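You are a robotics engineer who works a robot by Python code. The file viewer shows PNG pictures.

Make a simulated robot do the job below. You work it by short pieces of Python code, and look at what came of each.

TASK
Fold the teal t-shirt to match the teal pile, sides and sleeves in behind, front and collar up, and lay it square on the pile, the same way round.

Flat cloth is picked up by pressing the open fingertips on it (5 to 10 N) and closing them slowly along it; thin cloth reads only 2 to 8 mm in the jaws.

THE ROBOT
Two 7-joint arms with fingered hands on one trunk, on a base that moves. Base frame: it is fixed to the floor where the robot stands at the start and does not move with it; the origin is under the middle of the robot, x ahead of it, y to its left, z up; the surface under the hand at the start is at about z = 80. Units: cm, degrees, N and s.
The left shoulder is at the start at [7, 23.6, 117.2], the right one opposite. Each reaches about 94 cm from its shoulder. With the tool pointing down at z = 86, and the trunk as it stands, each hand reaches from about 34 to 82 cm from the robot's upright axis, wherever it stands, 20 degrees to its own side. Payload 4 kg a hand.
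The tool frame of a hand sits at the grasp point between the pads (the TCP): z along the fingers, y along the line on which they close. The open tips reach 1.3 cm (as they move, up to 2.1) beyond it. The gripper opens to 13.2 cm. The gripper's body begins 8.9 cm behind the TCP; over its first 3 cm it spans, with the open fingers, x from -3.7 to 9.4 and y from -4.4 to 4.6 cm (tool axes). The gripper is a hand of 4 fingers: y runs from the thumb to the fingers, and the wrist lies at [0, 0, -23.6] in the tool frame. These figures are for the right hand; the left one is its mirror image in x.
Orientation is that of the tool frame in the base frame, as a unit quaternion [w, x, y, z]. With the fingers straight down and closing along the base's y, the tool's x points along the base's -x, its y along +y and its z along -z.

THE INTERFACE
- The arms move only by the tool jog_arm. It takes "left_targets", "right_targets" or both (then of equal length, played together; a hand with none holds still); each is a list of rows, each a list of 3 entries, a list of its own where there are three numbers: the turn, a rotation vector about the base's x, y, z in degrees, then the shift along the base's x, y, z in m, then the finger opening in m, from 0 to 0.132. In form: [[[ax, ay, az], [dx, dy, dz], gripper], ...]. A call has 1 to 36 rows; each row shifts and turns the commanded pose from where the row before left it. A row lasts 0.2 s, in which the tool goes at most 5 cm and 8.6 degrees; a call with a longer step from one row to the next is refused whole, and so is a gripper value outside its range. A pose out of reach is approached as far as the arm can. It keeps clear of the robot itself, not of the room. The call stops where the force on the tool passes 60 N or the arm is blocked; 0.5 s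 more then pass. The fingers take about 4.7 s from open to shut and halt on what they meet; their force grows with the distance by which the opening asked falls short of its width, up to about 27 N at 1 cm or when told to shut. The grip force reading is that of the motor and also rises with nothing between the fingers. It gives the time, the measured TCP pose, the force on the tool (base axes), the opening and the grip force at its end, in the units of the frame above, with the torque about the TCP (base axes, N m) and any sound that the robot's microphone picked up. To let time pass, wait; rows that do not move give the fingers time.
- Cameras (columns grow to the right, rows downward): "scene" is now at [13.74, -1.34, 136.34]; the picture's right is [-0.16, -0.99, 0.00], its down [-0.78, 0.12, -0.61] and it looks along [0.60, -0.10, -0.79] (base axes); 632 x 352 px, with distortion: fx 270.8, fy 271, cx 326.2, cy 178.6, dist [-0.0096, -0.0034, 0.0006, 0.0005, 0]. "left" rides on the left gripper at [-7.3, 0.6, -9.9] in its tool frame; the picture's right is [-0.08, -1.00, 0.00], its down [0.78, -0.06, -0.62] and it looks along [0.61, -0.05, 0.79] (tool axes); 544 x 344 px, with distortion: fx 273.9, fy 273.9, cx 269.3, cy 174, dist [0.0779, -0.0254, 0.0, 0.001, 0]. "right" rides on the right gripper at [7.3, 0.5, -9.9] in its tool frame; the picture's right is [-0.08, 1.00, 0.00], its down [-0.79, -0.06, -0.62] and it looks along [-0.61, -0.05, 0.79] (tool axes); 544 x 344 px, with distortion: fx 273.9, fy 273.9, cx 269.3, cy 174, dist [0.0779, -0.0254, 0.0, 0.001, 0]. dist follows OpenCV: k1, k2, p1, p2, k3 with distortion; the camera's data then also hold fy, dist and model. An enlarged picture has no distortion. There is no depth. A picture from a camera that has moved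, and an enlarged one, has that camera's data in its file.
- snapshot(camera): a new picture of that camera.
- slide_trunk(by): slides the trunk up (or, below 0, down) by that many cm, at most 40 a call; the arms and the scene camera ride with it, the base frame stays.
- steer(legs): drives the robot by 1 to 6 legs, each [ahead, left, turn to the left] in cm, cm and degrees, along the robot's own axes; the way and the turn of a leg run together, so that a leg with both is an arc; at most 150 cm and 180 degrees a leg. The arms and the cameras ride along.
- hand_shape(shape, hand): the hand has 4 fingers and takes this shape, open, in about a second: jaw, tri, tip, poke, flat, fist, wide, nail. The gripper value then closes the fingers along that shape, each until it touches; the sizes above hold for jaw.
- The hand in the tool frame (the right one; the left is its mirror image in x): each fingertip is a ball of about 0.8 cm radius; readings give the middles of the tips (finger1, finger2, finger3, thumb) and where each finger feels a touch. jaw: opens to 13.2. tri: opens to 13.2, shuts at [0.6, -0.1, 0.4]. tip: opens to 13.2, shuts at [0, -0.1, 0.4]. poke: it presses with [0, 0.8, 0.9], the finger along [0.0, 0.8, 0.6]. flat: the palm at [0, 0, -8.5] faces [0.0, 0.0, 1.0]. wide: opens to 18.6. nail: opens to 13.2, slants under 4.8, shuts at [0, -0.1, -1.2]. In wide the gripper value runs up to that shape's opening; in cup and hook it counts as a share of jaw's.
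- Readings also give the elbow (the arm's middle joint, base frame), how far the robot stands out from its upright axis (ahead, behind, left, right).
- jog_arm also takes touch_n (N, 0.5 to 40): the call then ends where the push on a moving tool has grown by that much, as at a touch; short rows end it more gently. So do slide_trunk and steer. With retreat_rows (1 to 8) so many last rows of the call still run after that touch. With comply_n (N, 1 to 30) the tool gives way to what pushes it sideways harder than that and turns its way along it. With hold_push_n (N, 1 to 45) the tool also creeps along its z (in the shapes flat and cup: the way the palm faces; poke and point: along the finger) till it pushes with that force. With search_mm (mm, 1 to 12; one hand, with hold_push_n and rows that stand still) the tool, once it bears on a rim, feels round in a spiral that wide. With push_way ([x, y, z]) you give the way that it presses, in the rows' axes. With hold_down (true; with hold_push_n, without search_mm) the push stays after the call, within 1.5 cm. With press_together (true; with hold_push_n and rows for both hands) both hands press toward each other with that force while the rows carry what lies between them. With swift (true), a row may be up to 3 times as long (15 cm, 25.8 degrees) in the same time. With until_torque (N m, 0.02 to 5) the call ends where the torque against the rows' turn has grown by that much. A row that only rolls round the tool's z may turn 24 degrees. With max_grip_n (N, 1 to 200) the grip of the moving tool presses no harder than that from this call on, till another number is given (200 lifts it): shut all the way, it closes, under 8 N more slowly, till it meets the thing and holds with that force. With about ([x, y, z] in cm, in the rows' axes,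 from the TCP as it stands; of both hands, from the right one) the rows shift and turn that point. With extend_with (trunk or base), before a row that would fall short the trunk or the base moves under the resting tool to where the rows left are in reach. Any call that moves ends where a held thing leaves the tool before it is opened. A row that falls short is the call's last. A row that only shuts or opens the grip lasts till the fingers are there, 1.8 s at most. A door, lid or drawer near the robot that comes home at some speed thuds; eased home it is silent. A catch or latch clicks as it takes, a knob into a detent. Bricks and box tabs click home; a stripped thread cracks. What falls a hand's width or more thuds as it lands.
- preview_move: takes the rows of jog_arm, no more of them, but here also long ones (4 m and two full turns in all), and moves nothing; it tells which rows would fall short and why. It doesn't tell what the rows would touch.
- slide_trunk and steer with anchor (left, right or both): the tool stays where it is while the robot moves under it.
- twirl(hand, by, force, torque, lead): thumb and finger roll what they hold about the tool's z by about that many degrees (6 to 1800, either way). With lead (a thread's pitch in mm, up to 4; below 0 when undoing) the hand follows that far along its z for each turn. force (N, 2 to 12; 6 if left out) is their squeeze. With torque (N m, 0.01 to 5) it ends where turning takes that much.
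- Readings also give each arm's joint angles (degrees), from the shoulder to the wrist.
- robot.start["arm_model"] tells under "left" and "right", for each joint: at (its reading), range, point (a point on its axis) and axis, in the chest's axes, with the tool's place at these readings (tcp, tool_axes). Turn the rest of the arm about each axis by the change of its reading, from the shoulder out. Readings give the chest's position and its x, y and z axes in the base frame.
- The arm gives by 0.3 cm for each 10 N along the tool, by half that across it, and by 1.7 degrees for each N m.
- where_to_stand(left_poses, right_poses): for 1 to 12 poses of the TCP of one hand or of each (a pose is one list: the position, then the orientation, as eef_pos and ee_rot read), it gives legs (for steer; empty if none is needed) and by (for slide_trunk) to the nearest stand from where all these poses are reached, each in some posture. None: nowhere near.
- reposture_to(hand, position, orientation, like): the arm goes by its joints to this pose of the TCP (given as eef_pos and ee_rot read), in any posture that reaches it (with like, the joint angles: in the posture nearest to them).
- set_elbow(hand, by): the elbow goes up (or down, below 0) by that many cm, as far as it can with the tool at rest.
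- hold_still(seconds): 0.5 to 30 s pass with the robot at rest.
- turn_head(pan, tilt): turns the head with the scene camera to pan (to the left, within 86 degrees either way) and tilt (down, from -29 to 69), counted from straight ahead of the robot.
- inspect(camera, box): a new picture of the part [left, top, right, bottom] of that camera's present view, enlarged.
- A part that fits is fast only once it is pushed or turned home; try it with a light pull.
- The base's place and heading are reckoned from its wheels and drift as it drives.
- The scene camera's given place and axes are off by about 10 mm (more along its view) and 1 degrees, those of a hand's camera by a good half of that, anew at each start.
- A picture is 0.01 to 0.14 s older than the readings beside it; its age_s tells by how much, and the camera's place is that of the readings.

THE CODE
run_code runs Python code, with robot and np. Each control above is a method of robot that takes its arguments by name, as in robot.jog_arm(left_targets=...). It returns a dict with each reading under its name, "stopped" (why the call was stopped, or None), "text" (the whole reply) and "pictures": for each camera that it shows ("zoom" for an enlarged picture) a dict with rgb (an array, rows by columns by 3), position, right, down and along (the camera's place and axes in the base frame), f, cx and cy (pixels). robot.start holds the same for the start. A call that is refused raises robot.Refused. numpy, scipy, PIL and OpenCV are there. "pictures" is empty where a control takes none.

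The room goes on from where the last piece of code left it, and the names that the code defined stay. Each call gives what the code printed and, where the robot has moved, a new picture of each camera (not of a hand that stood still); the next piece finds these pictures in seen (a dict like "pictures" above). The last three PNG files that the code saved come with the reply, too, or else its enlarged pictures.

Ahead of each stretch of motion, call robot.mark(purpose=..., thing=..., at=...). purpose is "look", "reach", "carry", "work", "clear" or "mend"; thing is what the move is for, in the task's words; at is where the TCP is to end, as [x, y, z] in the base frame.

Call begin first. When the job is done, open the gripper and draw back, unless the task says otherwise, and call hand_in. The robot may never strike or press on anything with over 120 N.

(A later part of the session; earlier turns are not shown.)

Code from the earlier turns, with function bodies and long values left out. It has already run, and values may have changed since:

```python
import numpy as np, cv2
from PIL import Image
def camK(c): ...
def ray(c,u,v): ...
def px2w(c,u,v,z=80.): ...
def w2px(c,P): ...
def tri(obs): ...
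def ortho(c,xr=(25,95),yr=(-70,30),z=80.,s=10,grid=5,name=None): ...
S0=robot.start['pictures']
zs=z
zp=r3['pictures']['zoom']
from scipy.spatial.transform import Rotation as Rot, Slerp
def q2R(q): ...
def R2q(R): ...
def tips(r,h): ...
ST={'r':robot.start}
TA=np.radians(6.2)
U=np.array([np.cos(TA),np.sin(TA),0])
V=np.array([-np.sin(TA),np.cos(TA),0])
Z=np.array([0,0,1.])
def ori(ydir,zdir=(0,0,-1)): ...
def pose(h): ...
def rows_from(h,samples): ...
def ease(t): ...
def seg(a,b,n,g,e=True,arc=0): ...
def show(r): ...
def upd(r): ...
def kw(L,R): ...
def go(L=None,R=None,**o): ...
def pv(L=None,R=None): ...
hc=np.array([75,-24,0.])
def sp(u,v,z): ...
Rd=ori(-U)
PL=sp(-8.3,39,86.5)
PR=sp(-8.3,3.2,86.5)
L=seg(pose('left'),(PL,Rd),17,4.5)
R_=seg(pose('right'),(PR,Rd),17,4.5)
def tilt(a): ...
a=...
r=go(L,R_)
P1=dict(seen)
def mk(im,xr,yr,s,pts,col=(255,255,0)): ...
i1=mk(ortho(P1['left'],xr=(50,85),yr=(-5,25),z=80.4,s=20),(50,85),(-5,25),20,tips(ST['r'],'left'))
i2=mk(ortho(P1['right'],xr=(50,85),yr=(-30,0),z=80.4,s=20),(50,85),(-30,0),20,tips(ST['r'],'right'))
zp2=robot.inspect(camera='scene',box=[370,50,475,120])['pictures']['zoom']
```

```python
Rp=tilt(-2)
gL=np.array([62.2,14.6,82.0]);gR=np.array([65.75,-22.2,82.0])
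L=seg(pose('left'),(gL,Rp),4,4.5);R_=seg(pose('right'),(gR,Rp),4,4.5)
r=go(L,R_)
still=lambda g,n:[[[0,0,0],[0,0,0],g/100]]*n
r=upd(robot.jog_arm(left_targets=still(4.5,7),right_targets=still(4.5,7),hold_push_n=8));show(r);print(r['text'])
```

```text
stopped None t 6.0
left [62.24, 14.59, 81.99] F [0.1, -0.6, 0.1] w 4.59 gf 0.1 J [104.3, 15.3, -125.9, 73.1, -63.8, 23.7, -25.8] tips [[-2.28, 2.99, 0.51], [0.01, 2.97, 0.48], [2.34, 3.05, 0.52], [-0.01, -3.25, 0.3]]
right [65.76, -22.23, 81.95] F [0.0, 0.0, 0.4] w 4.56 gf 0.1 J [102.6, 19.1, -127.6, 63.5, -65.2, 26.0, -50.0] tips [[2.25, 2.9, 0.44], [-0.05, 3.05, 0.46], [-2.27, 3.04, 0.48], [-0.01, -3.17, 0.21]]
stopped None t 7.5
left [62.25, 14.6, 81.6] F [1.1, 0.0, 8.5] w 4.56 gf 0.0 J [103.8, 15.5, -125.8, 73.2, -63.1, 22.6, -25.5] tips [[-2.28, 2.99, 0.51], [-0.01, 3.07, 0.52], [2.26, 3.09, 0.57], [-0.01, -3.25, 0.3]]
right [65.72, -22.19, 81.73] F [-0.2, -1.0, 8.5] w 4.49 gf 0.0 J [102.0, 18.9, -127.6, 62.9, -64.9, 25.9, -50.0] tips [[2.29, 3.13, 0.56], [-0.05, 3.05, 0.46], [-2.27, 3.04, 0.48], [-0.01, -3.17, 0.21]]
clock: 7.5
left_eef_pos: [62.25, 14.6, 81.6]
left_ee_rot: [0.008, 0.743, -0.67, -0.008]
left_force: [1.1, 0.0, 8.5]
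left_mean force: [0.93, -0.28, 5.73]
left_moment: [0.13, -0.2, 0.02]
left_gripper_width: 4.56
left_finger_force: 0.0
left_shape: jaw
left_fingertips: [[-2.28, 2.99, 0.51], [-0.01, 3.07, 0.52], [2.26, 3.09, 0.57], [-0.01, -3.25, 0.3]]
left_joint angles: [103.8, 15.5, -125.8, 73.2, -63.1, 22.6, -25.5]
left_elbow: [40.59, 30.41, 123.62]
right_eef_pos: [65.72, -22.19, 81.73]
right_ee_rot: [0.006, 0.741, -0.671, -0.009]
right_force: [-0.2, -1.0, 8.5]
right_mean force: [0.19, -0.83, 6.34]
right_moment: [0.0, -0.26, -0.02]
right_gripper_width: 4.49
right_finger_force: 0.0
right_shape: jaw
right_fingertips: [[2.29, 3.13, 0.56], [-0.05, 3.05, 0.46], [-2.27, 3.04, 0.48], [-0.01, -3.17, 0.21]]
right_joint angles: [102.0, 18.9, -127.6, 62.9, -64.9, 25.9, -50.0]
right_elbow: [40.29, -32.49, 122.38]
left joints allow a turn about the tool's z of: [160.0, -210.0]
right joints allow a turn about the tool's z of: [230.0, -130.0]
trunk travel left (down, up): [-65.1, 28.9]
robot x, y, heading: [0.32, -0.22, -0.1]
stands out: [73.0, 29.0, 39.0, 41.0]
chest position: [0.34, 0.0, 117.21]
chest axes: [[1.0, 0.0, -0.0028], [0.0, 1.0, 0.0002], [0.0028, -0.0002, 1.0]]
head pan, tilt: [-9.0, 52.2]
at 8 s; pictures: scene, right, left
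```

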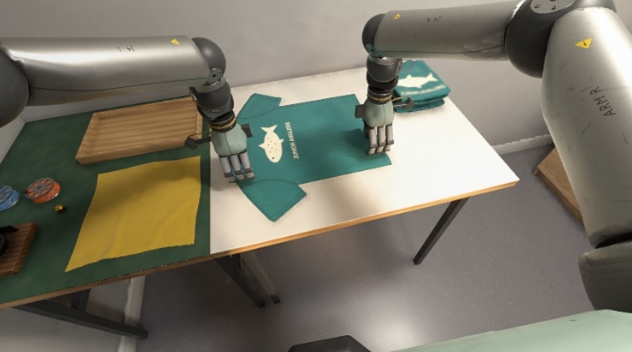

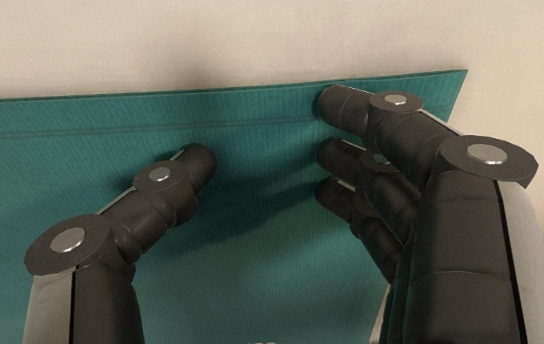

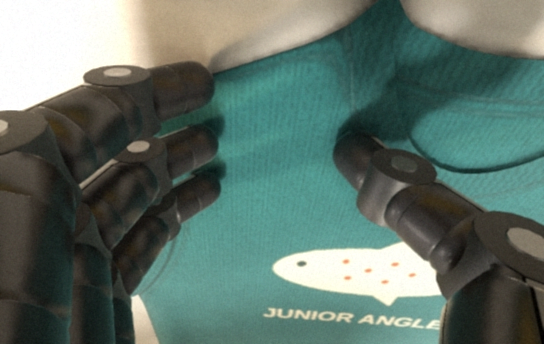

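```python
rv=list(map(float,-V*1.0))
rows=[[rv,[0,0,0],.045]]*2+still(4.5,3)
r=upd(robot.jog_arm(left_targets=rows,right_targets=rows,hold_push_n=8));show(r);print(r['left_moment'],r['right_moment'],r['left_ee_rot'],r['right_ee_rot']);print([k for k in r.keys()])
```

```text
stopped None t 8.8
left [62.2, 14.61, 81.58] F [-0.8, 0.4, 9.8] w 4.39 gf 0.0 J [104.0, 16.7, -125.2, 75.5, -62.3, 20.3, -24.3] tips [[-2.28, 2.99, 0.51], [0.08, 2.96, 0.47], [2.33, 3.05, 0.51], [0.05, -3.2, 0.36]]
right [65.68, -22.21, 81.75] F [0.0, -0.5, 7.8] w 4.42 gf 0.1 J [102.5, 20.3, -127.0, 65.7, -64.0, 23.4, -49.0] tips [[2.29, 3.13, 0.56], [-0.05, 3.05, 0.46], [-2.27, 3.04, 0.48], [-0.05, -3.31, 0.39]]
[0.0, 0.09, -0.03] [0.03, 0.08, 0.01] [0.001, 0.743, -0.669, 0.003] [-0.002, 0.743, -0.669, 0.002]
['stopped', 'text', 'clock', 'left_eef_pos', 'left_ee_rot', 'left_force', 'left_mean force', 'left_moment', 'left_gripper_width', 'left_finger_force', 'left_shape', 'left_fingertips', 'left_joint angles', 'left_elbow', 'right_eef_pos', 'right_ee_rot', 'right_force', 'right_mean force', 'right_moment', 'right_gripper_width', 'right_finger_force', 'right_shape', 'right_fingertips', 'right_joint angles', 'right_elbow', "left joints allow a turn about the tool's z of", "right joints allow a turn about the tool's z of", 'trunk travel left (down, up)', 'robot x, y, heading', 'stands out', 'chest position', 'chest axes', 'head pan, tilt', 'pictures']
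at 9 s; pictures: scene
```

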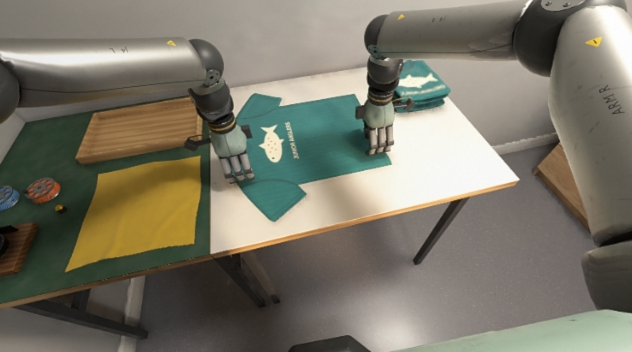

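```python
rows=[[[0,0,0],[0,0,0],float(max(0,g))/100] for g in np.linspace(4.1,0,13)]+still(0,3)
r=upd(robot.jog_arm(left_targets=rows,right_targets=rows,hold_push_n=8));show(r);print(r['text'])
def snap(*cams):
    o={}
    for c in cams: o[c]=robot.snapshot(camera=c)['pictures'][c]
    return o
P=snap('left','right')
Image.fromarray(np.hstack([P['left']['rgb'],P['right']['rgb']])).save('hands.png')
```

```text
stopped None t 14.1
left [62.25, 14.58, 81.41] F [1.4, -0.6, 7.6] w 0.48 gf 26.9 J [103.8, 16.6, -125.2, 75.4, -62.3, 20.2, -24.3] tips [[-2.23, 0.08, 0.12], [0.05, 1.29, 0.41], [2.23, 0.04, 0.05], [-0.01, -0.52, -0.02]]
right [65.79, -22.17, 81.54] F [1.1, 1.1, 8.4] w 0.37 gf 26.8 J [102.3, 20.2, -127.0, 65.4, -63.9, 23.5, -49.1] tips [[2.24, -0.23, 0.05], [-0.05, 1.23, 0.38], [-2.23, 0.13, 0.14], [-0.02, -0.55, 0.17]]
clock: 14.1
left_eef_pos: [62.25, 14.58, 81.41]
left_ee_rot: [0.0, 0.743, -0.669, 0.002]
left_force: [1.4, -0.6, 7.6]
left_mean force: [-0.33, -0.47, 7.57]
left_moment: [0.05, 0.11, -0.02]
left_gripper_width: 0.48
left_finger_force: 26.9
left_shape: jaw
left_fingertips: [[-2.23, 0.08, 0.12], [0.05, 1.29, 0.41], [2.23, 0.04, 0.05], [-0.01, -0.52, -0.02]]
left_joint angles: [103.8, 16.6, -125.2, 75.4, -62.3, 20.2, -24.3]
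left_elbow: [40.5, 31.0, 123.59]
right_eef_pos: [65.79, -22.17, 81.54]
right_ee_rot: [-0.002, 0.744, -0.669, 0.001]
right_force: [1.1, 1.1, 8.4]
right_mean force: [-0.45, 0.13, 7.67]
right_moment: [0.02, 0.06, 0.01]
right_gripper_width: 0.37
right_finger_force: 26.8
right_shape: jaw
right_fingertips: [[2.24, -0.23, 0.05], [-0.05, 1.23, 0.38], [-2.23, 0.13, 0.14], [-0.02, -0.55, 0.17]]
right_joint angles: [102.3, 20.2, -127.0, 65.4, -63.9, 23.5, -49.1]
right_elbow: [40.09, -33.2, 122.5]
left joints allow a turn about the tool's z of: [160.0, -210.0]
right joints allow a turn about the tool's z of: [230.0, -130.0]
trunk travel left (down, up): [-65.1, 28.9]
robot x, y, heading: [0.33, -0.22, -0.1]
stands out: [71.0, 29.0, 39.0, 42.0]
chest position: [0.39, 0.02, 117.21]
chest axes: [[1.0, 0.0, -0.0032], [0.0, 1.0, 0.0], [0.0032, 0.0, 1.0]]
head pan, tilt: [-9.0, 52.2]
at 14 s; pictures: scene, right, left, hands.png
```

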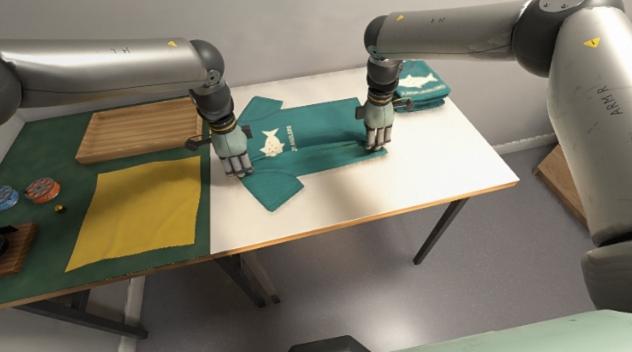

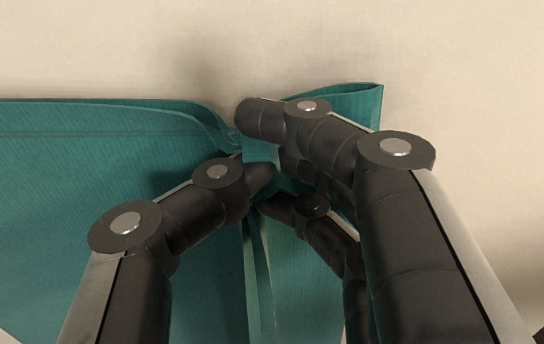

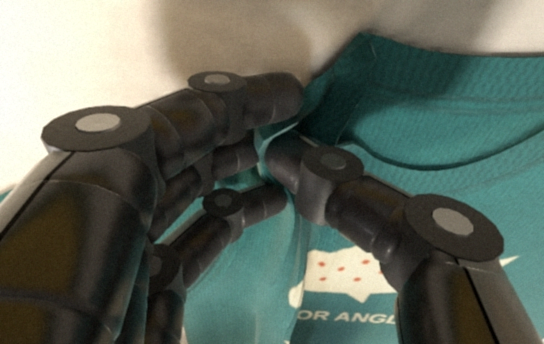

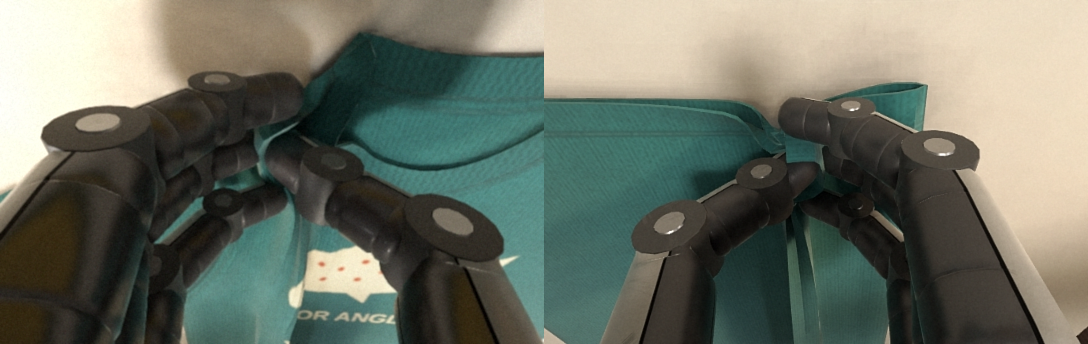

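```python
robot.mark(purpose='work',thing='teal t-shirt (lift by the fold line to fold the sides behind)',at=[64.,-22.4,126.])
gL0=pose('left')[0].copy();gR0=pose('right')[0].copy()
def both(du,z,a,spread=0.):
    return (np.array([gL0[0],gL0[1],z])+du*U+spread*V,tilt(a)),(np.array([gR0[0],gR0[1],z])+du*U-spread*V,tilt(a))
def path2(wps,n,g=0):
    # wps: list of (du,z,a,spread); n rows per leg
    L=[];R=[];pl,pr=pose('left'),pose('right')
    for w,k in zip(wps,n):
        a,b=both(*w);L+=seg(pl,a,k,g,e=False);R+=seg(pr,b,k,g,e=False);pl,pr=a,b
    return L,R
L,R_=path2([(0,83.5,0,0),(0,96,10,0.2)],[2,6])
r=go(L,R_)
q=robot.inspect(camera='scene',box=[180,50,460,230])
```

```text
stopped None t 16.2
left [62.19, 14.8, 95.64] F [0.3, -1.4, -0.8] w 0.0 gf 26.7 J [119.4, 22.6, -119.7, 89.5, -69.2, 17.5, -18.7] tips [[-2.31, -0.38, -0.03], [-0.03, 1.53, 0.56], [2.31, -0.06, 0.07], [0.07, 0.1, -0.24]]
right [65.61, -22.39, 95.63] F [-0.2, 1.3, -0.3] w 0.03 gf 27.0 J [117.4, 29.6, -120.4, 82.0, -69.8, 18.2, -44.5] tips [[2.32, -0.55, -0.07], [0.01, 1.43, 0.56], [-2.35, -0.22, 0.08], [-0.02, -0.08, -0.12]]
at 16 s; pictures: scene, right, left, 027_zoom.png
```

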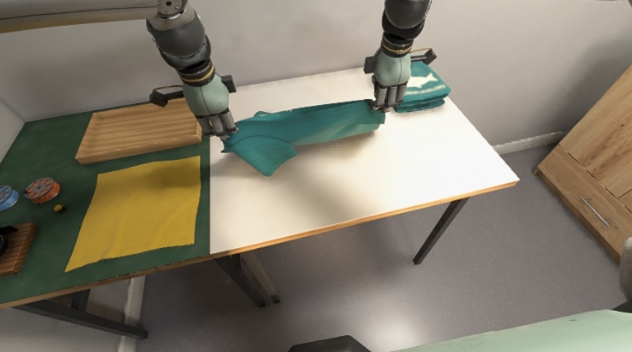

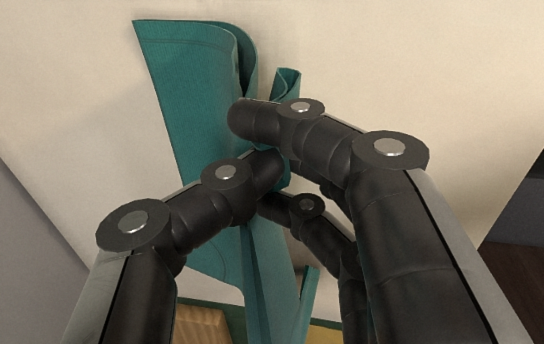

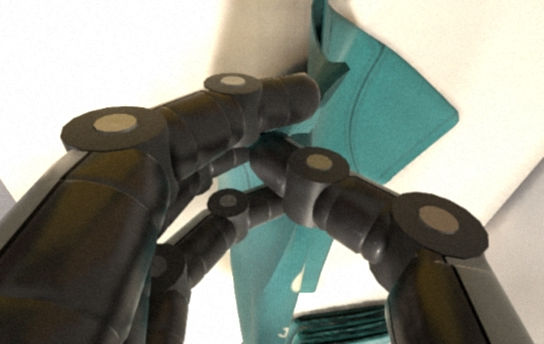

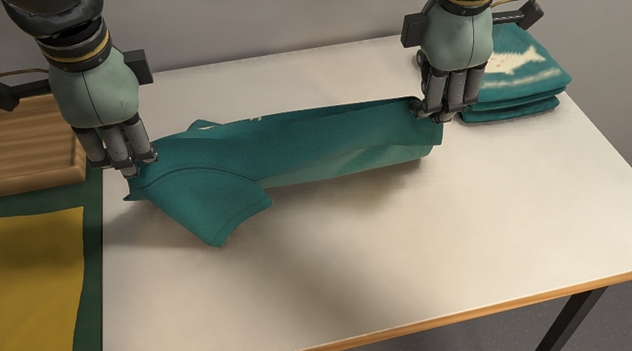

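```python
q=robot.inspect(camera='right',box=[120,0,400,200])
q=robot.inspect(camera='left',box=[200,0,480,200])
q=robot.inspect(camera='scene',box=[200,80,410,200])
```

```text
at 17 s; pictures: 029_zoom.png, 030_zoom.png, 031_zoom.png
```

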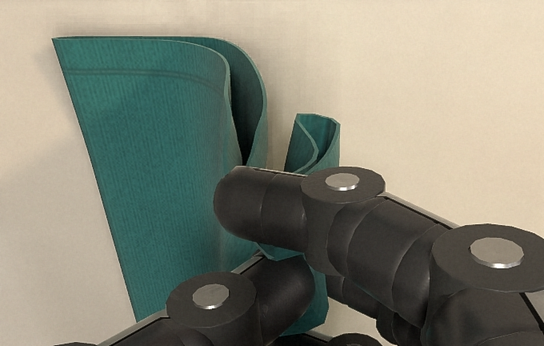

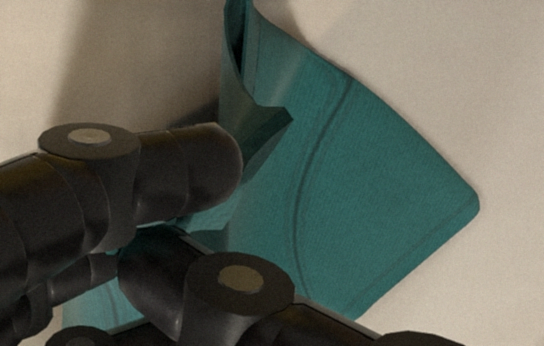

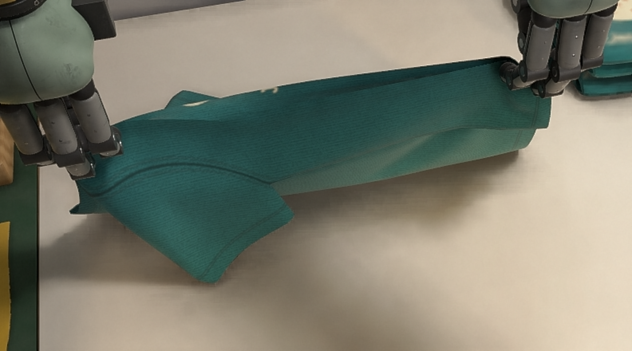

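```python
L,R_=path2([(-3,108,28,0.3),(-9,116,40,0.3)],[6,5])
r=go(L,R_)
r=upd(robot.hold_still(seconds=0.6))
q=robot.inspect(camera='scene',box=[150,20,480,250])
```

```text
stopped None t 19.7
left [53.42, 13.81, 115.84] F [1.4, -1.4, -0.5] w 0.0 gf 26.7 J [151.3, 29.3, -113.9, 124.0, -73.0, 8.5, 6.7] tips [[-2.28, -0.48, -0.05], [-0.11, 1.57, 0.77], [2.31, -0.06, 0.07], [0.07, 0.1, -0.24]]
right [57.11, -23.55, 115.81] F [-0.4, 0.8, 0.2] w 0.0 gf 27.0 J [145.0, 52.3, -112.3, 120.7, -72.7, 4.5, -27.6] tips [[2.32, -0.55, -0.07], [0.02, 1.53, 0.76], [-2.27, -0.07, 0.11], [0.01, 0.0, -0.14]]
at 20 s; pictures: scene, right, left, 034_zoom.png
```

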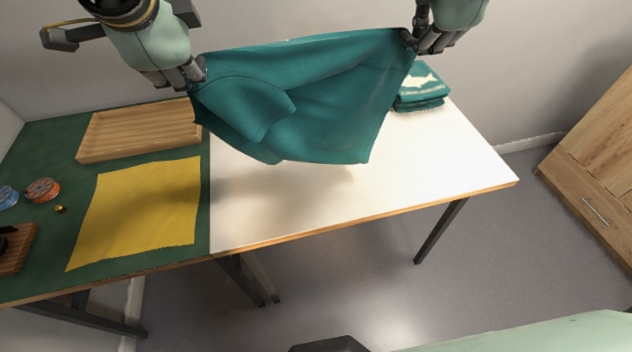

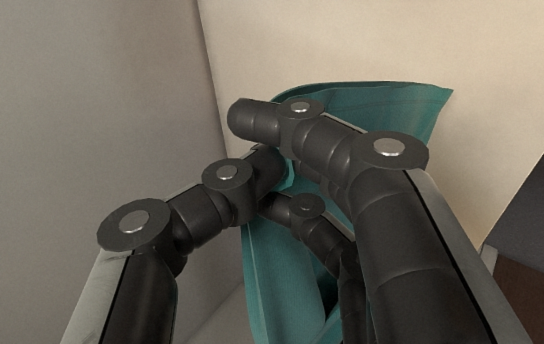

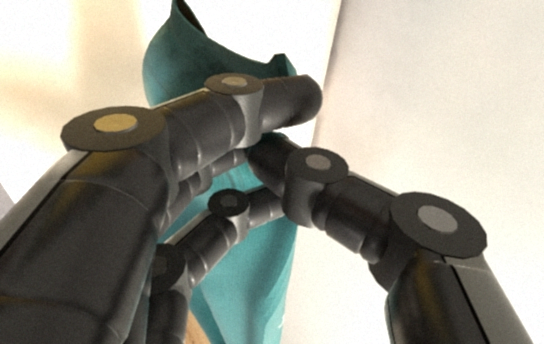

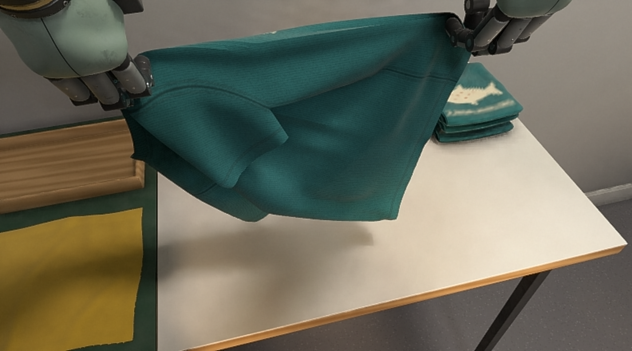

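```python
q1=robot.inspect(camera='scene',box=[300,10,460,110])['pictures']['zoom']
q2=robot.inspect(camera='scene',box=[170,30,400,180])['pictures']['zoom']
q3=robot.inspect(camera='right',box=[200,50,480,250])['pictures']['zoom']
print(tri([(seen['scene'],368,163),(seen['right'],454,90)]))
```

```text
(array([ 53.99575348, -17.71577802,  87.61359108]), [np.float64(0.15743149127968292), np.float64(0.15743149127968808)])
at 21 s; pictures: 036_zoom.png, 037_zoom.png, 038_zoom.png
```

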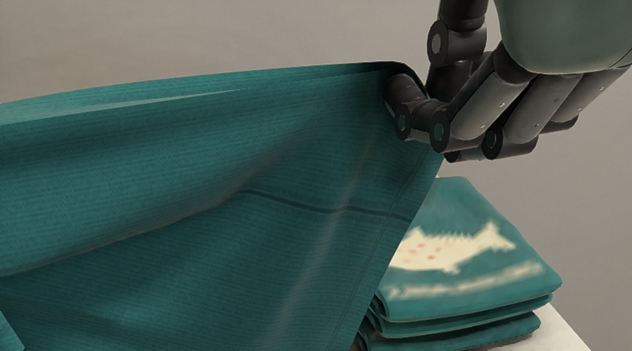

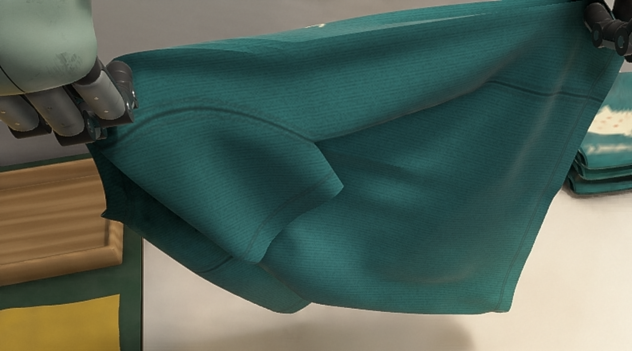

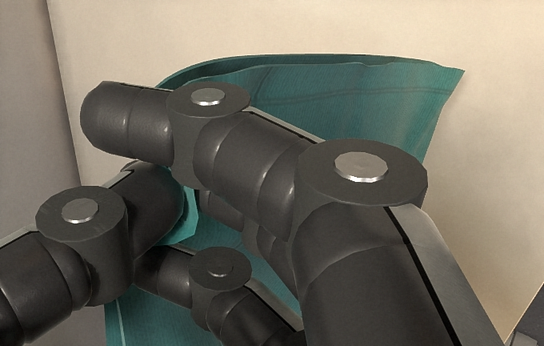

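```python
for p in [(262,304),(277,301),(417,263),(145,335)]: print(p,px2w(S0['scene'],*p,0.).round(1))
print('sleeve tip',[px2w(seen['scene'],275,165,z).round(1) for z in (81,83,85)])
print('sleeve A tip',[px2w(seen['scene'],261,142,z).round(1) for z in (98,100,102)])
L,R_=path2([(-11,113,35,0.3),(3,101,15,0.3)],[3,8])
pv(L,R_)
print(robot.where_to_stand(left_poses=[list(map(float,both(21,84,-25)[0][0]))+list(map(float,R2q(tilt(-25))))],right_poses=[list(map(float,both(21,84,-25)[1][0]))+list(map(float,R2q(tilt(-25))))])['text'])
print(robot.where_to_stand(left_poses=[list(map(float,both(21,84,-10)[0][0]))+list(map(float,R2q(tilt(-10))))],right_poses=[list(map(float,both(21,84,-10)[1][0]))+list(map(float,R2q(tilt(-10))))])['text'])
```

```text
(262, 304) [48.8 23.6  0. ]
(277, 301) [49.1 16.6  0. ]
(417, 263) [ 56.2 -55.3   0. ]
(145, 335) [43.7 75.2  0. ]
sleeve tip [array([62.5,  4.8, 81. ]), array([60.8,  4.6, 83. ]), array([59. ,  4.4, 85. ])]
sleeve A tip [array([54. ,  5.4, 98. ]), array([ 51.9,   5.1, 100. ]), array([ 49.8,   4.7, 102. ])]
every row is in reach
left fingertips at the last pose, as now bent (base frame): [[65.4, 17.6, 101.3], [63.8, 15.1, 99.9], [65.5, 13.0, 101.0], [65.0, 15.3, 101.2]]
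right fingertips at the last pose, as now bent (base frame): [[69.5, -24.3, 101.3], [67.5, -22.2, 100.0], [68.7, -19.8, 101.0], [68.8, -22.1, 101.2]]
legs: [[37.5, -15.0, 0.0]]
by: 0.0
legs: [[37.5, -15.0, 0.0]]
by: 0.0
at 21 s; pictures: scene
```

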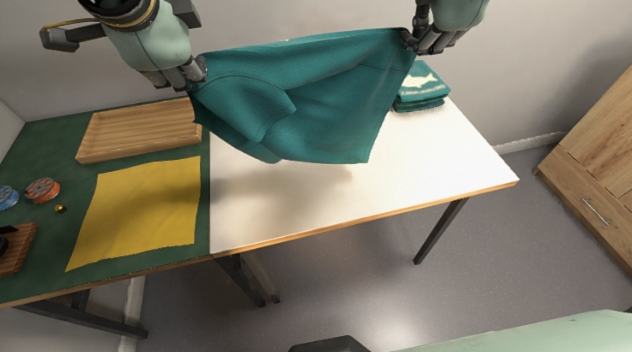

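```python
q1=robot.inspect(camera='scene',box=[215,120,375,210])['pictures']['zoom']
q2=robot.inspect(camera='left',box=[100,0,380,344])['pictures']['zoom']
for a_ in (40,55):
    L,R_=path2([(-17,116,a_,0.3),(-12,112,a_,0.3),(3,97,15,0.3)],[3,3,8]);pv(L,R_)
```

```text
every row is in reach
left fingertips at the last pose, as now bent (base frame): [[65.3, 17.6, 97.2], [63.8, 15.1, 95.9], [65.5, 13.0, 96.9], [65.0, 15.2, 97.2]]
right fingertips at the last pose, as now bent (base frame): [[69.4, -24.3, 97.3], [67.5, -22.2, 96.0], [68.6, -19.8, 97.0], [68.7, -22.1, 97.2]]
left hand would fall short: row 3 (row 3: joint 4 at its end (1 is at the shoulder); short by 1.2 cm and 2.0 degrees; another posture of the arm reaches the last pose; with extend_with the robot looks for a place from which the rows are in reach)
right hand would fall short: row 3 (row 3: joint 4, 5 at its end (1 is at the shoulder); short by 1.0 cm and 2.0 degrees; another posture of the arm reaches the last pose; with extend_with the robot looks for a place from which the rows are in reach)
left fingertips at the last pose, as now bent (base frame): [[65.3, 17.6, 97.2], [63.8, 15.1, 95.9], [65.5, 13.0, 96.9], [65.0, 15.2, 97.2]]
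right fingertips at the last pose, as now bent (base frame): [[69.4, -24.3, 97.3], [67.5, -22.2, 96.0], [68.6, -19.8, 97.0], [68.7, -22.1, 97.2]]
at 21 s; pictures: scene, 043_zoom.png, 044_zoom.png
```

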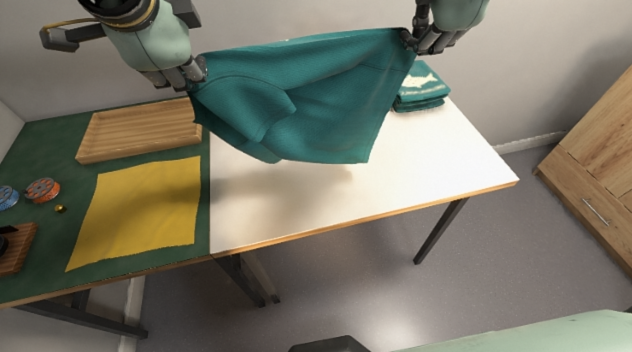

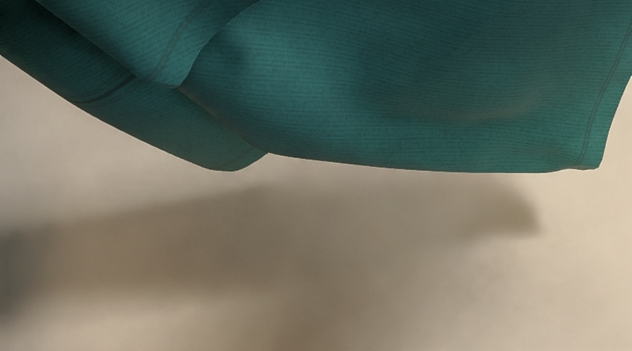

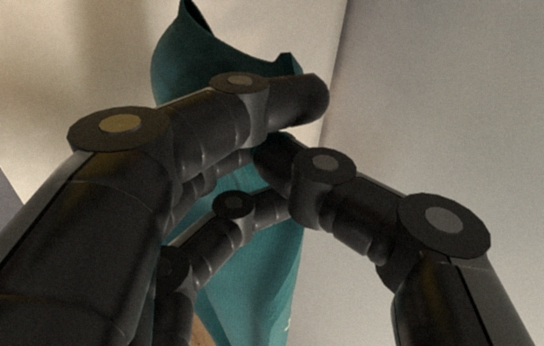

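```python
robot.mark(purpose='mend',thing='teal t-shirt (lay it face down, the back layer slipped at the hem)',at=list(map(float,both(20,83,0)[1][0])))
L,R_=path2([(-17,115,38,0.3),(-16.5,112,36,0.3),(-12,109,32,0.3),(2,95,12,0.3)],[5,2,3,9])
pv(L,R_)
r=go(L,R_)
q=robot.inspect(camera='scene',box=[170,50,450,240])
```

```text
every row is in reach
left fingertips at the last pose, as now bent (base frame): [[64.4, 17.6, 95.2], [62.8, 15.1, 94.0], [64.6, 12.9, 94.9], [64.0, 15.2, 95.1]]
right fingertips at the last pose, as now bent (base frame): [[68.5, -24.4, 95.3], [66.5, -22.3, 94.1], [67.7, -19.9, 95.0], [67.8, -22.2, 95.2]]
stopped None t 25.9
left [64.22, 15.18, 94.97] F [0.7, -1.4, -0.7] w 0.0 gf 27.3 J [122.1, 20.1, -127.2, 88.7, -61.4, 18.4, -16.8] tips [[-2.28, -0.48, -0.05], [-0.11, 1.57, 0.77], [2.34, -0.25, 0.09], [-0.01, 0.19, -0.24]]
right [67.74, -22.16, 95.02] F [-0.3, 0.9, -0.1] w 0.0 gf 27.2 J [116.7, 27.9, -122.3, 79.1, -66.3, 18.0, -44.4] tips [[2.29, -0.63, -0.09], [0.02, 1.53, 0.76], [-2.23, -0.25, 0.13], [0.01, 0.0, -0.14]]
at 26 s; pictures: scene, right, left, 050_zoom.png
```

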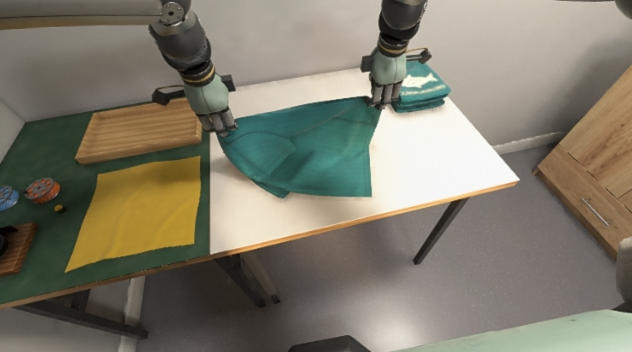

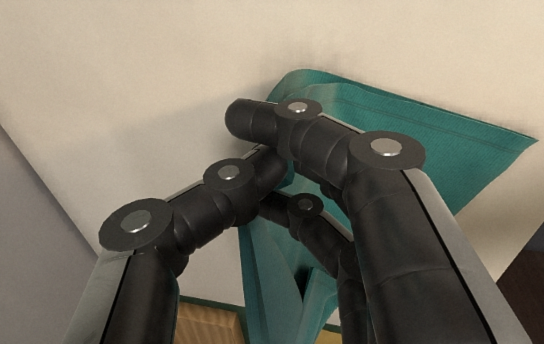

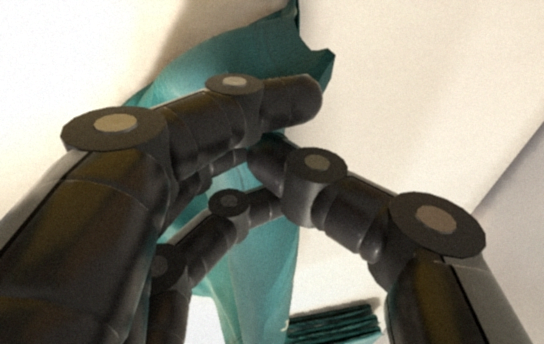

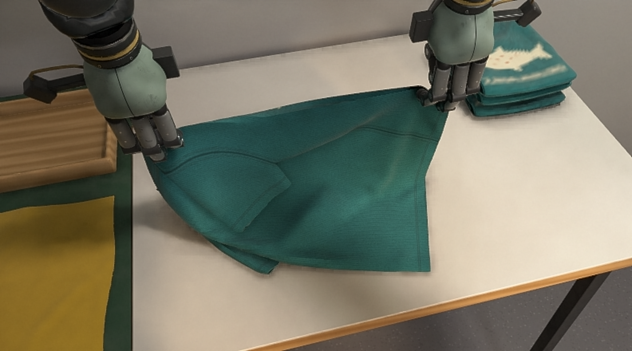

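```python
r=upd(robot.steer(legs=[[18,-2,6]],anchor='both'));show(r);print(r['text'])
```

```text
stopped None t 30.9
left [64.4, 15.11, 94.97] F [0.7, -1.8, -0.6] w 0.0 gf 26.7 J [128.8, 27.0, -119.1, 124.4, -63.5, 10.4, 4.4] tips [[-2.28, -0.48, -0.05], [-0.11, 1.57, 0.77], [2.34, -0.25, 0.09], [-0.01, 0.19, -0.24]]
right [67.92, -22.26, 95.03] F [-0.2, 1.3, 0.0] w 0.0 gf 26.8 J [129.0, 54.0, -120.4, 128.2, -74.1, 7.2, -19.0] tips [[2.29, -0.63, -0.09], [0.02, 1.53, 0.76], [-2.23, -0.25, 0.13], [0.01, 0.0, -0.14]]
clock: 30.9
left_eef_pos: [64.4, 15.11, 94.97]
left_ee_rot: [-0.077, 0.743, -0.662, 0.071]
left_force: [0.7, -1.8, -0.6]
left_moment: [0.05, 0.07, 0.0]
left_gripper_width: 0.0
left_finger_force: 26.7
left_shape: jaw
left_fingertips: [[-2.28, -0.48, -0.05], [-0.11, 1.57, 0.77], [2.34, -0.25, 0.09], [-0.01, 0.19, -0.24]]
left_joint angles: [128.8, 27.0, -119.1, 124.4, -63.5, 10.4, 4.4]
left_elbow: [47.31, 39.1, 136.11]
right_eef_pos: [67.92, -22.26, 95.03]
right_ee_rot: [-0.078, 0.739, -0.666, 0.069]
right_force: [-0.2, 1.3, 0.0]
right_moment: [0.03, 0.0, 0.03]
right_gripper_width: 0.0
right_finger_force: 26.8
right_shape: jaw
right_fingertips: [[2.29, -0.63, -0.09], [0.02, 1.53, 0.76], [-2.23, -0.25, 0.13], [0.01, 0.0, -0.14]]
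right_joint angles: [129.0, 54.0, -120.4, 128.2, -74.1, 7.2, -19.0]
right_elbow: [48.81, -48.2, 130.09]
trunk travel left (down, up): [-65.1, 28.9]
robot x, y, heading: [18.35, -1.11, 5.9]
stands out: [52.0, 29.0, 44.0, 58.0]
chest position: [18.62, -1.08, 117.13]
chest axes: [[0.9947, 0.1032, -0.0034], [-0.1032, 0.9947, 0.0008], [0.0035, -0.0004, 1.0]]
head pan, tilt: [-9.0, 52.2]
at 31 s; pictures: scene
```

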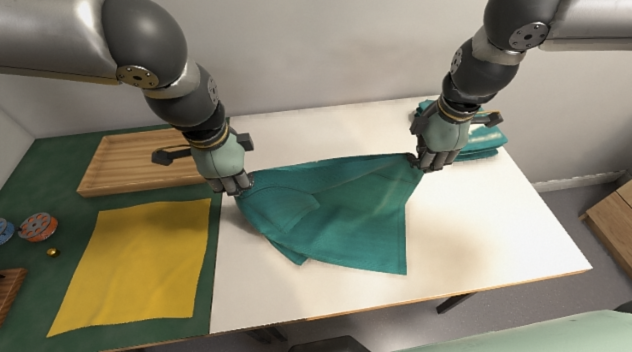

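```python
L,R_=path2([(11,89,-5,0.3),(18,84.5,-18,0.2),(22,82.6,-25,0)],[5,4,3])
p=pv(L,R_)
if 'every row' in p['text']:
    r=go(L,R_)
    q=robot.inspect(camera='scene',box=[190,90,470,290])
    ortho(q['pictures']['zoom'],xr=(40,100),yr=(-40,30),z=80.6,s=12,name='o.png')
```

```text
left hand would fall short: row 9, 10, 11, 12 (row 9: joint 3 at its end (1 is at the shoulder); short by 0.9 cm and 1.0 degrees; no clear posture reaches the last pose from here; it does with the base 10.0 cm ahead and 0.0 to the left; it does with the tool turned by [3.0, -30.0, 0.0] degrees about the base axes; with extend_with the robot looks for a place from which the rows are in reach)
right hand would fall short: row 9, 10, 11, 12 (row 9: joint 3, 5 at its end (1 is at the shoulder); short by 0.6 cm and 1.0 degrees; the last pose is in reach with the trunk moved by -5.0 cm; with extend_with the robot looks for a place from which the rows are in reach)
left fingertips at the last pose, as now bent (base frame): [[84.3, 19.3, 82.5], [82.3, 16.8, 82.7], [84.5, 14.7, 82.5], [84.0, 17.0, 82.9]]
right fingertips at the last pose, as now bent (base frame): [[88.5, -22.0, 82.5], [86.1, -19.9, 82.6], [87.6, -17.4, 82.5], [87.8, -19.7, 82.7]]
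at 31 s; pictures: scene
```

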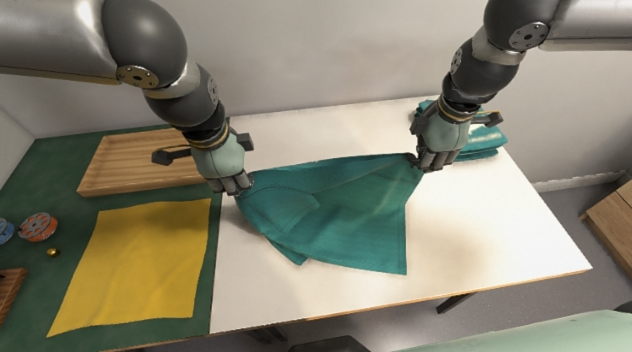

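```python
for tl in (-15,-10,-5):
    L,R_=path2([(11,89,-3,0.3),(18,84.5,tl,0.2),(22,82.6,tl,0)],[5,4,3])
    p=pv(L,R_)
    if 'every row' in p['text']:
        print('tilt',tl)
        r=go(L,R_)
        q=robot.inspect(camera='scene',box=[190,90,470,290])
        ortho(q['pictures']['zoom'],xr=(40,100),yr=(-40,30),z=80.6,s=12,name='o.png')
        break
```

```text
left hand would fall short: row 10, 11, 12 (row 10: joint 3 at its end (1 is at the shoulder); short by 1.3 cm and 0.0 degrees; another posture of the arm reaches the last pose; with extend_with the robot looks for a place from which the rows are in reach)
right hand would fall short: row 10, 11, 12 (row 10: joint 3, 5 at its end (1 is at the shoulder); short by 0.5 cm and 0.0 degrees; another posture of the arm reaches the last pose; with extend_with the robot looks for a place from which the rows are in reach)
left fingertips at the last pose, as now bent (base frame): [[84.3, 19.3, 82.6], [82.4, 16.8, 82.4], [84.5, 14.7, 82.5], [83.9, 17.0, 82.9]]
right fingertips at the last pose, as now bent (base frame): [[88.6, -22.0, 82.6], [86.1, -19.9, 82.4], [87.6, -17.4, 82.5], [87.7, -19.7, 82.7]]
left hand would fall short: row 12 (row 12: joint 3 at its end (1 is at the shoulder); short by 1.1 cm and 0.0 degrees; another posture of the arm reaches the last pose; with extend_with the robot looks for a place from which the rows are in reach)
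left fingertips at the last pose, as now bent (base frame): [[84.3, 19.3, 82.7], [82.4, 16.8, 82.2], [84.5, 14.7, 82.5], [83.9, 17.0, 82.9]]
right fingertips at the last pose, as now bent (base frame): [[88.6, -22.0, 82.6], [86.1, -19.9, 82.2], [87.6, -17.4, 82.5], [87.7, -19.7, 82.7]]
every row is in reach
left fingertips at the last pose, as now bent (base frame): [[84.3, 19.3, 82.7], [82.4, 16.8, 82.1], [84.5, 14.7, 82.5], [83.9, 17.0, 82.9]]
right fingertips at the last pose, as now bent (base frame): [[88.6, -22.0, 82.7], [86.2, -19.9, 82.1], [87.7, -17.4, 82.5], [87.7, -19.7, 82.7]]
tilt -5
stopped None t 34.5
left [84.09, 17.01, 82.63] F [0.4, -1.4, 0.1] w 0.0 gf 27.1 J [100.1, -1.9, -136.5, 44.0, -65.1, 43.2, -40.4] tips [[-2.28, -0.48, -0.05], [-0.11, 1.57, 0.77], [2.34, -0.25, 0.09], [-0.01, 0.19, -0.24]]
right [87.76, -19.77, 82.63] F [-0.5, 1.1, 0.1] w 0.0 gf 26.8 J [101.2, 14.9, -133.7, 49.9, -67.9, 36.7, -54.0] tips [[2.3, -0.69, -0.08], [0.08, 1.6, 0.65], [-2.37, -0.33, 0.15], [0.0, 0.09, -0.08]]
at 35 s; pictures: scene, right, left, o.png
```

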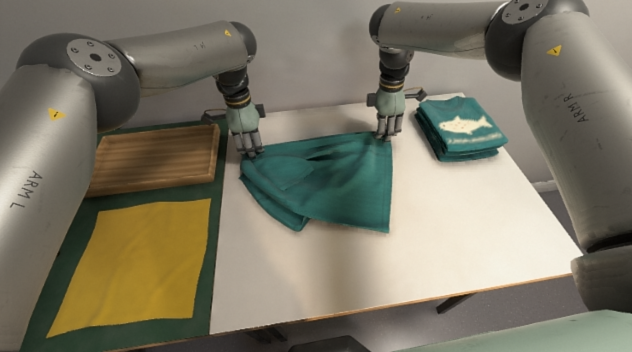

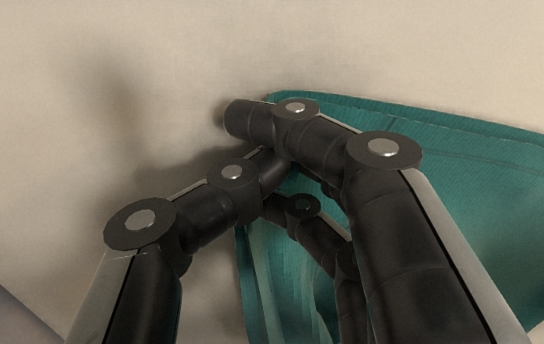

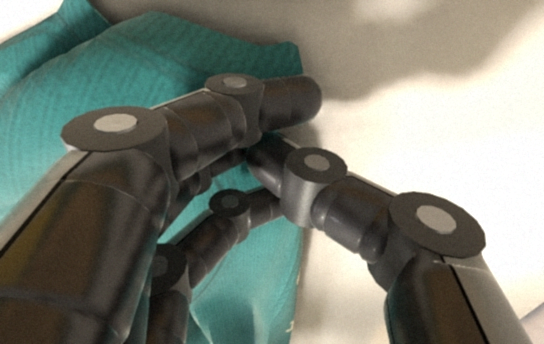

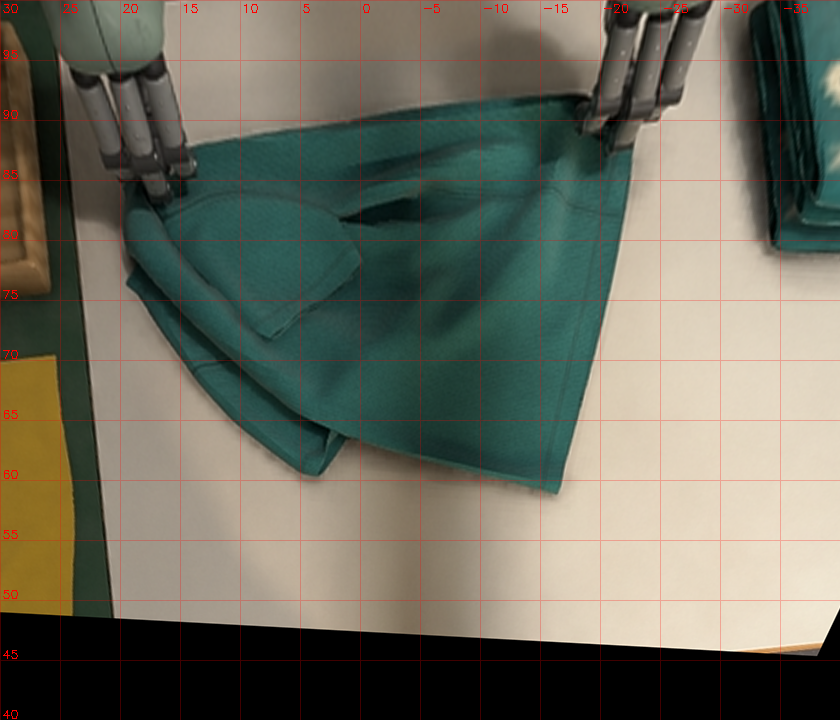

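```python
q1=robot.inspect(camera='scene',box=[225,125,335,240])['pictures']['zoom']
q2=robot.inspect(camera='scene',box=[290,120,410,240])['pictures']['zoom']
q3=robot.inspect(camera='scene',box=[225,115,415,240])['pictures']['zoom']
def enh(im,g=1.6):
    x=im.astype(float)/255; return (np.clip(x*g,0,1)**0.85*255).astype(np.uint8)
Image.fromarray(enh(q1['rgb'])).resize((1264,702),Image.BICUBIC).save('a.png')
Image.fromarray(enh(q3['rgb'])).resize((1264,702),Image.BICUBIC).save('b.png')
q4=robot.inspect(camera='right',box=[230,60,544,260])['pictures']['zoom']
Image.fromarray(enh(q4['rgb'])).save('c.png')
```

```text
at 35 s; pictures: a.png, b.png, c.png
```

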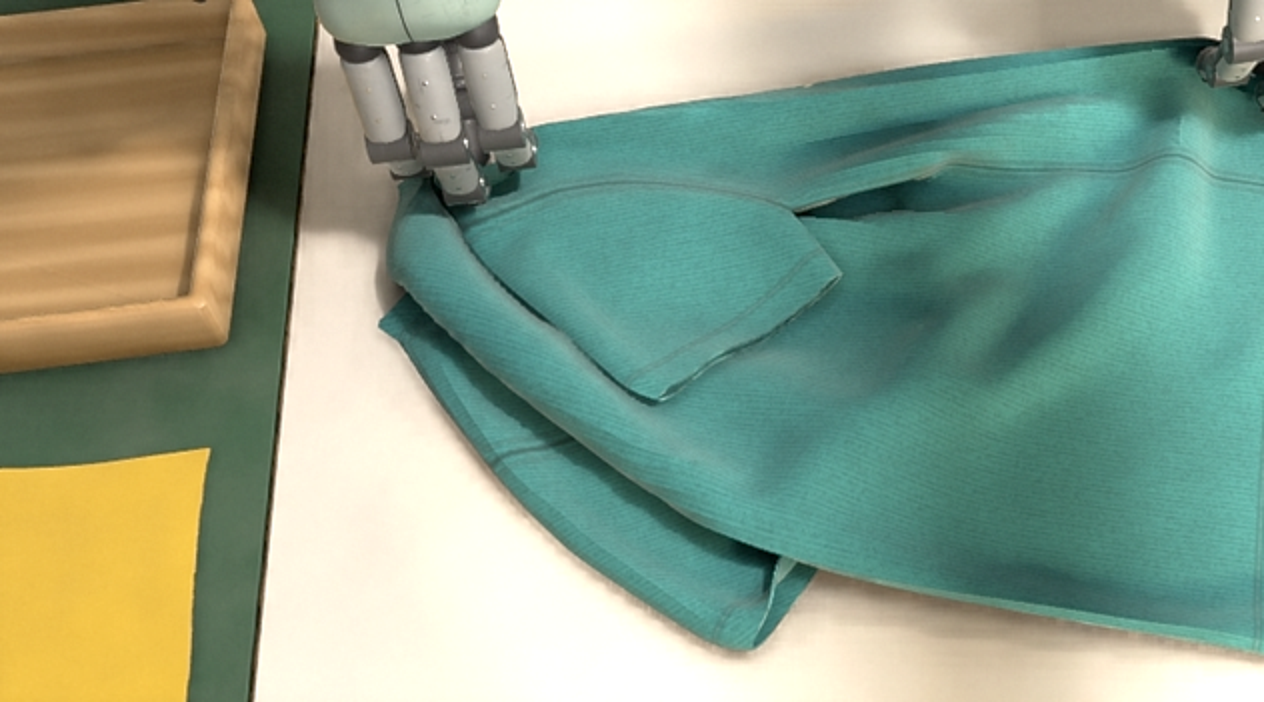

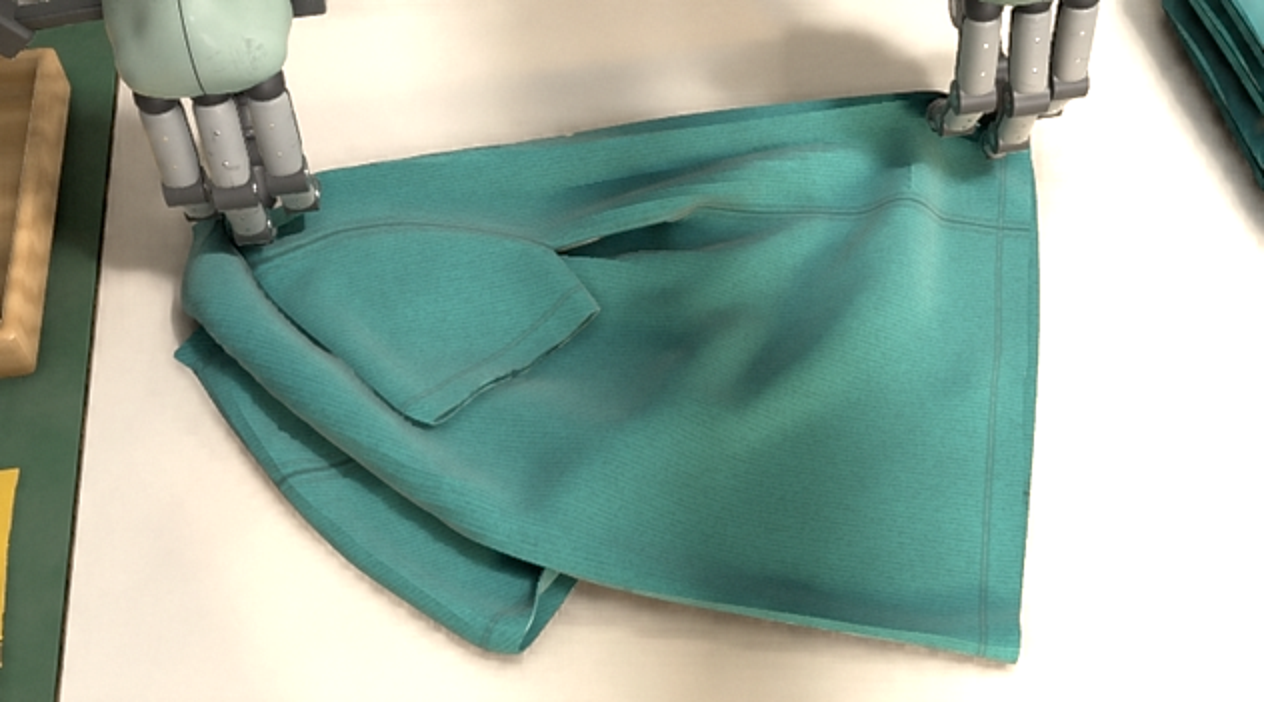

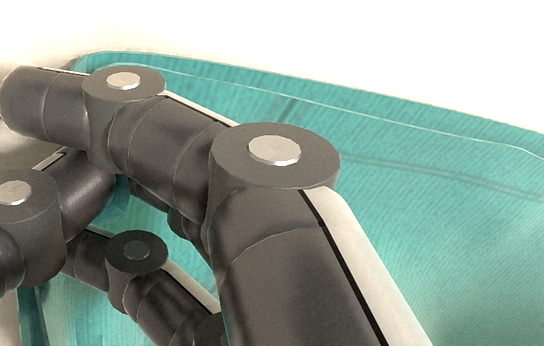

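```python
from scipy.optimize import least_squares
za=a['pictures']['zoom'] if isinstance(a,dict) else None
print(za is not None)
t0L=tips(robot.start,'left');t0R=tips(robot.start,'right')
obs=[(zs,(430,211),np.array([58.05,-25.85,80.4]),.3),(za,(423,194),np.array([65.85,6.64,80.4]),.3),
     (zs,(360,81),px2w(S0['right'],299,266,80.4),.8),
     (za,(75,100),t0L[3],.4),(zp,(489,303),t0R[3],.4),(zs,(424,159),t0R[0],.4),
     (za,(253,133),px2w(P1['left'],437,109,80.4),.4)]
def corr(c,p):
    c=dict(c);R=np.array([c['right'],c['down'],c['along']],float)
    c['position']=np.array(c['position'])+R.T@p[3:]
    R2=Rot.from_rotvec(np.radians(p[:3])).as_matrix()@R
    c['right'],c['down'],c['along']=R2;return c
def res(p):
    o=[]
    for c,uv,P,s in obs:
        cc=corr(c,p);w=ray(cc,*uv);d=P-cc['position'];o+=list((d-w*(d@w))/s)
    return np.r_[o,p[:3]/1.0,p[3:]/np.array([.8,.8,1.3])]
sol=least_squares(res,np.zeros(6));CP=sol.x;print(CP.round(2))
for c,uv,P,s in obs: print(P.round(1),(px2w(c,*uv,P[2])-P).round(2),(px2w(corr(c,CP),*uv,P[2])-P).round(2))
def look(box=(190,90,520,290),xr=(42,104),yr=(-55,30),z=80.6,s=14,name='o.png',g=1.3):
    q=corr(robot.inspect(camera='scene',box=list(box))['pictures']['zoom'],CP)
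    q['rgb']=enh(q['rgb'],g)
    im=ortho(q,xr=xr,yr=yr,z=z,s=s,name=name);return q
q=look()
```

```text
False
Traceback (most recent call last):
  File "code23", line 20, in <module>
    sol=least_squares(res,np.zeros(6));CP=sol.x;print(CP.round(2))
  File "code23", line 18, in res
    cc=corr(c,p);w=ray(cc,*uv);d=P-cc['position'];o+=list((d-w*(d@w))/s)
  File "code23", line 11, in corr
    c=dict(c);R=np.array([c['right'],c['down'],c['along']],float)
TypeError: 'NoneType' object is not iterable
at 35 s; pictures: none, as the robot has not moved
```

```python
import json,os
im_=Image.open('005_zoom.png');print(im_.info)
```

```text
Traceback (most recent call last):
  File "code24", line 3, in <module>
    im_=Image.open('005_zoom.png');print(im_.info)
FileNotFoundError: [Errno 2] No such file or directory: '005_zoom.png'
at 35 s; pictures: none, as the robot has not moved
```

```python
obs=[(zs,(430,211),np.array([58.05,-25.85,80.4]),.3),(zs,(211.7,199.7),np.array([65.85,6.64,80.4]),.3),
     (zs,(360,81),px2w(S0['right'],299,266,80.4),.8),
     (zs,(100,169),t0L[3],.5),(zp,(489,303),t0R[3],.4),(zs,(424,159),t0R[0],.4)]
sol=least_squares(res,np.zeros(6));CP=sol.x;print(CP.round(2))
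for c,uv,P,s in obs: print(P.round(1),(px2w(c,*uv,P[2])-P).round(2),(px2w(corr(c,CP),*uv,P[2])-P).round(2))
def look(box=(190,90,520,290),xr=(42,104),yr=(-55,30),z=80.6,s=14,name='o.png',g=1.3):
    q=corr(robot.inspect(camera='scene',box=list(box))['pictures']['zoom'],CP)
    q['rgb']=enh(q['rgb'],g)
    im=ortho(q,xr=xr,yr=yr,z=z,s=s,name=name);return q
q=look()
```

```text
[ 0.09  0.57 -0.29 -0.22  0.14 -1.21]
[ 58.  -25.8  80.4] [ 0.37 -0.7   0.  ] [0.12 0.1  0.  ]
[65.8  6.6 80.4] [-0.13 -1.4   0.  ] [-0.04 -0.2   0.  ]
[ 92.  -22.8  80.4] [-0.63 -0.55  0.  ] [-0.47  0.33  0.  ]
[ 44.6  11.7 108.4] [-0.23 -1.11  0.  ] [0.06 0.05 0.  ]
[ 50.1 -32.9 102.1] [ 0.3  -0.48  0.  ] [ 0.13 -0.16  0.  ]
[ 47.9 -17.9 102. ] [-0.1  -0.34  0.  ] [-0.17  0.12  0.  ]
at 35 s; pictures: o.png
```

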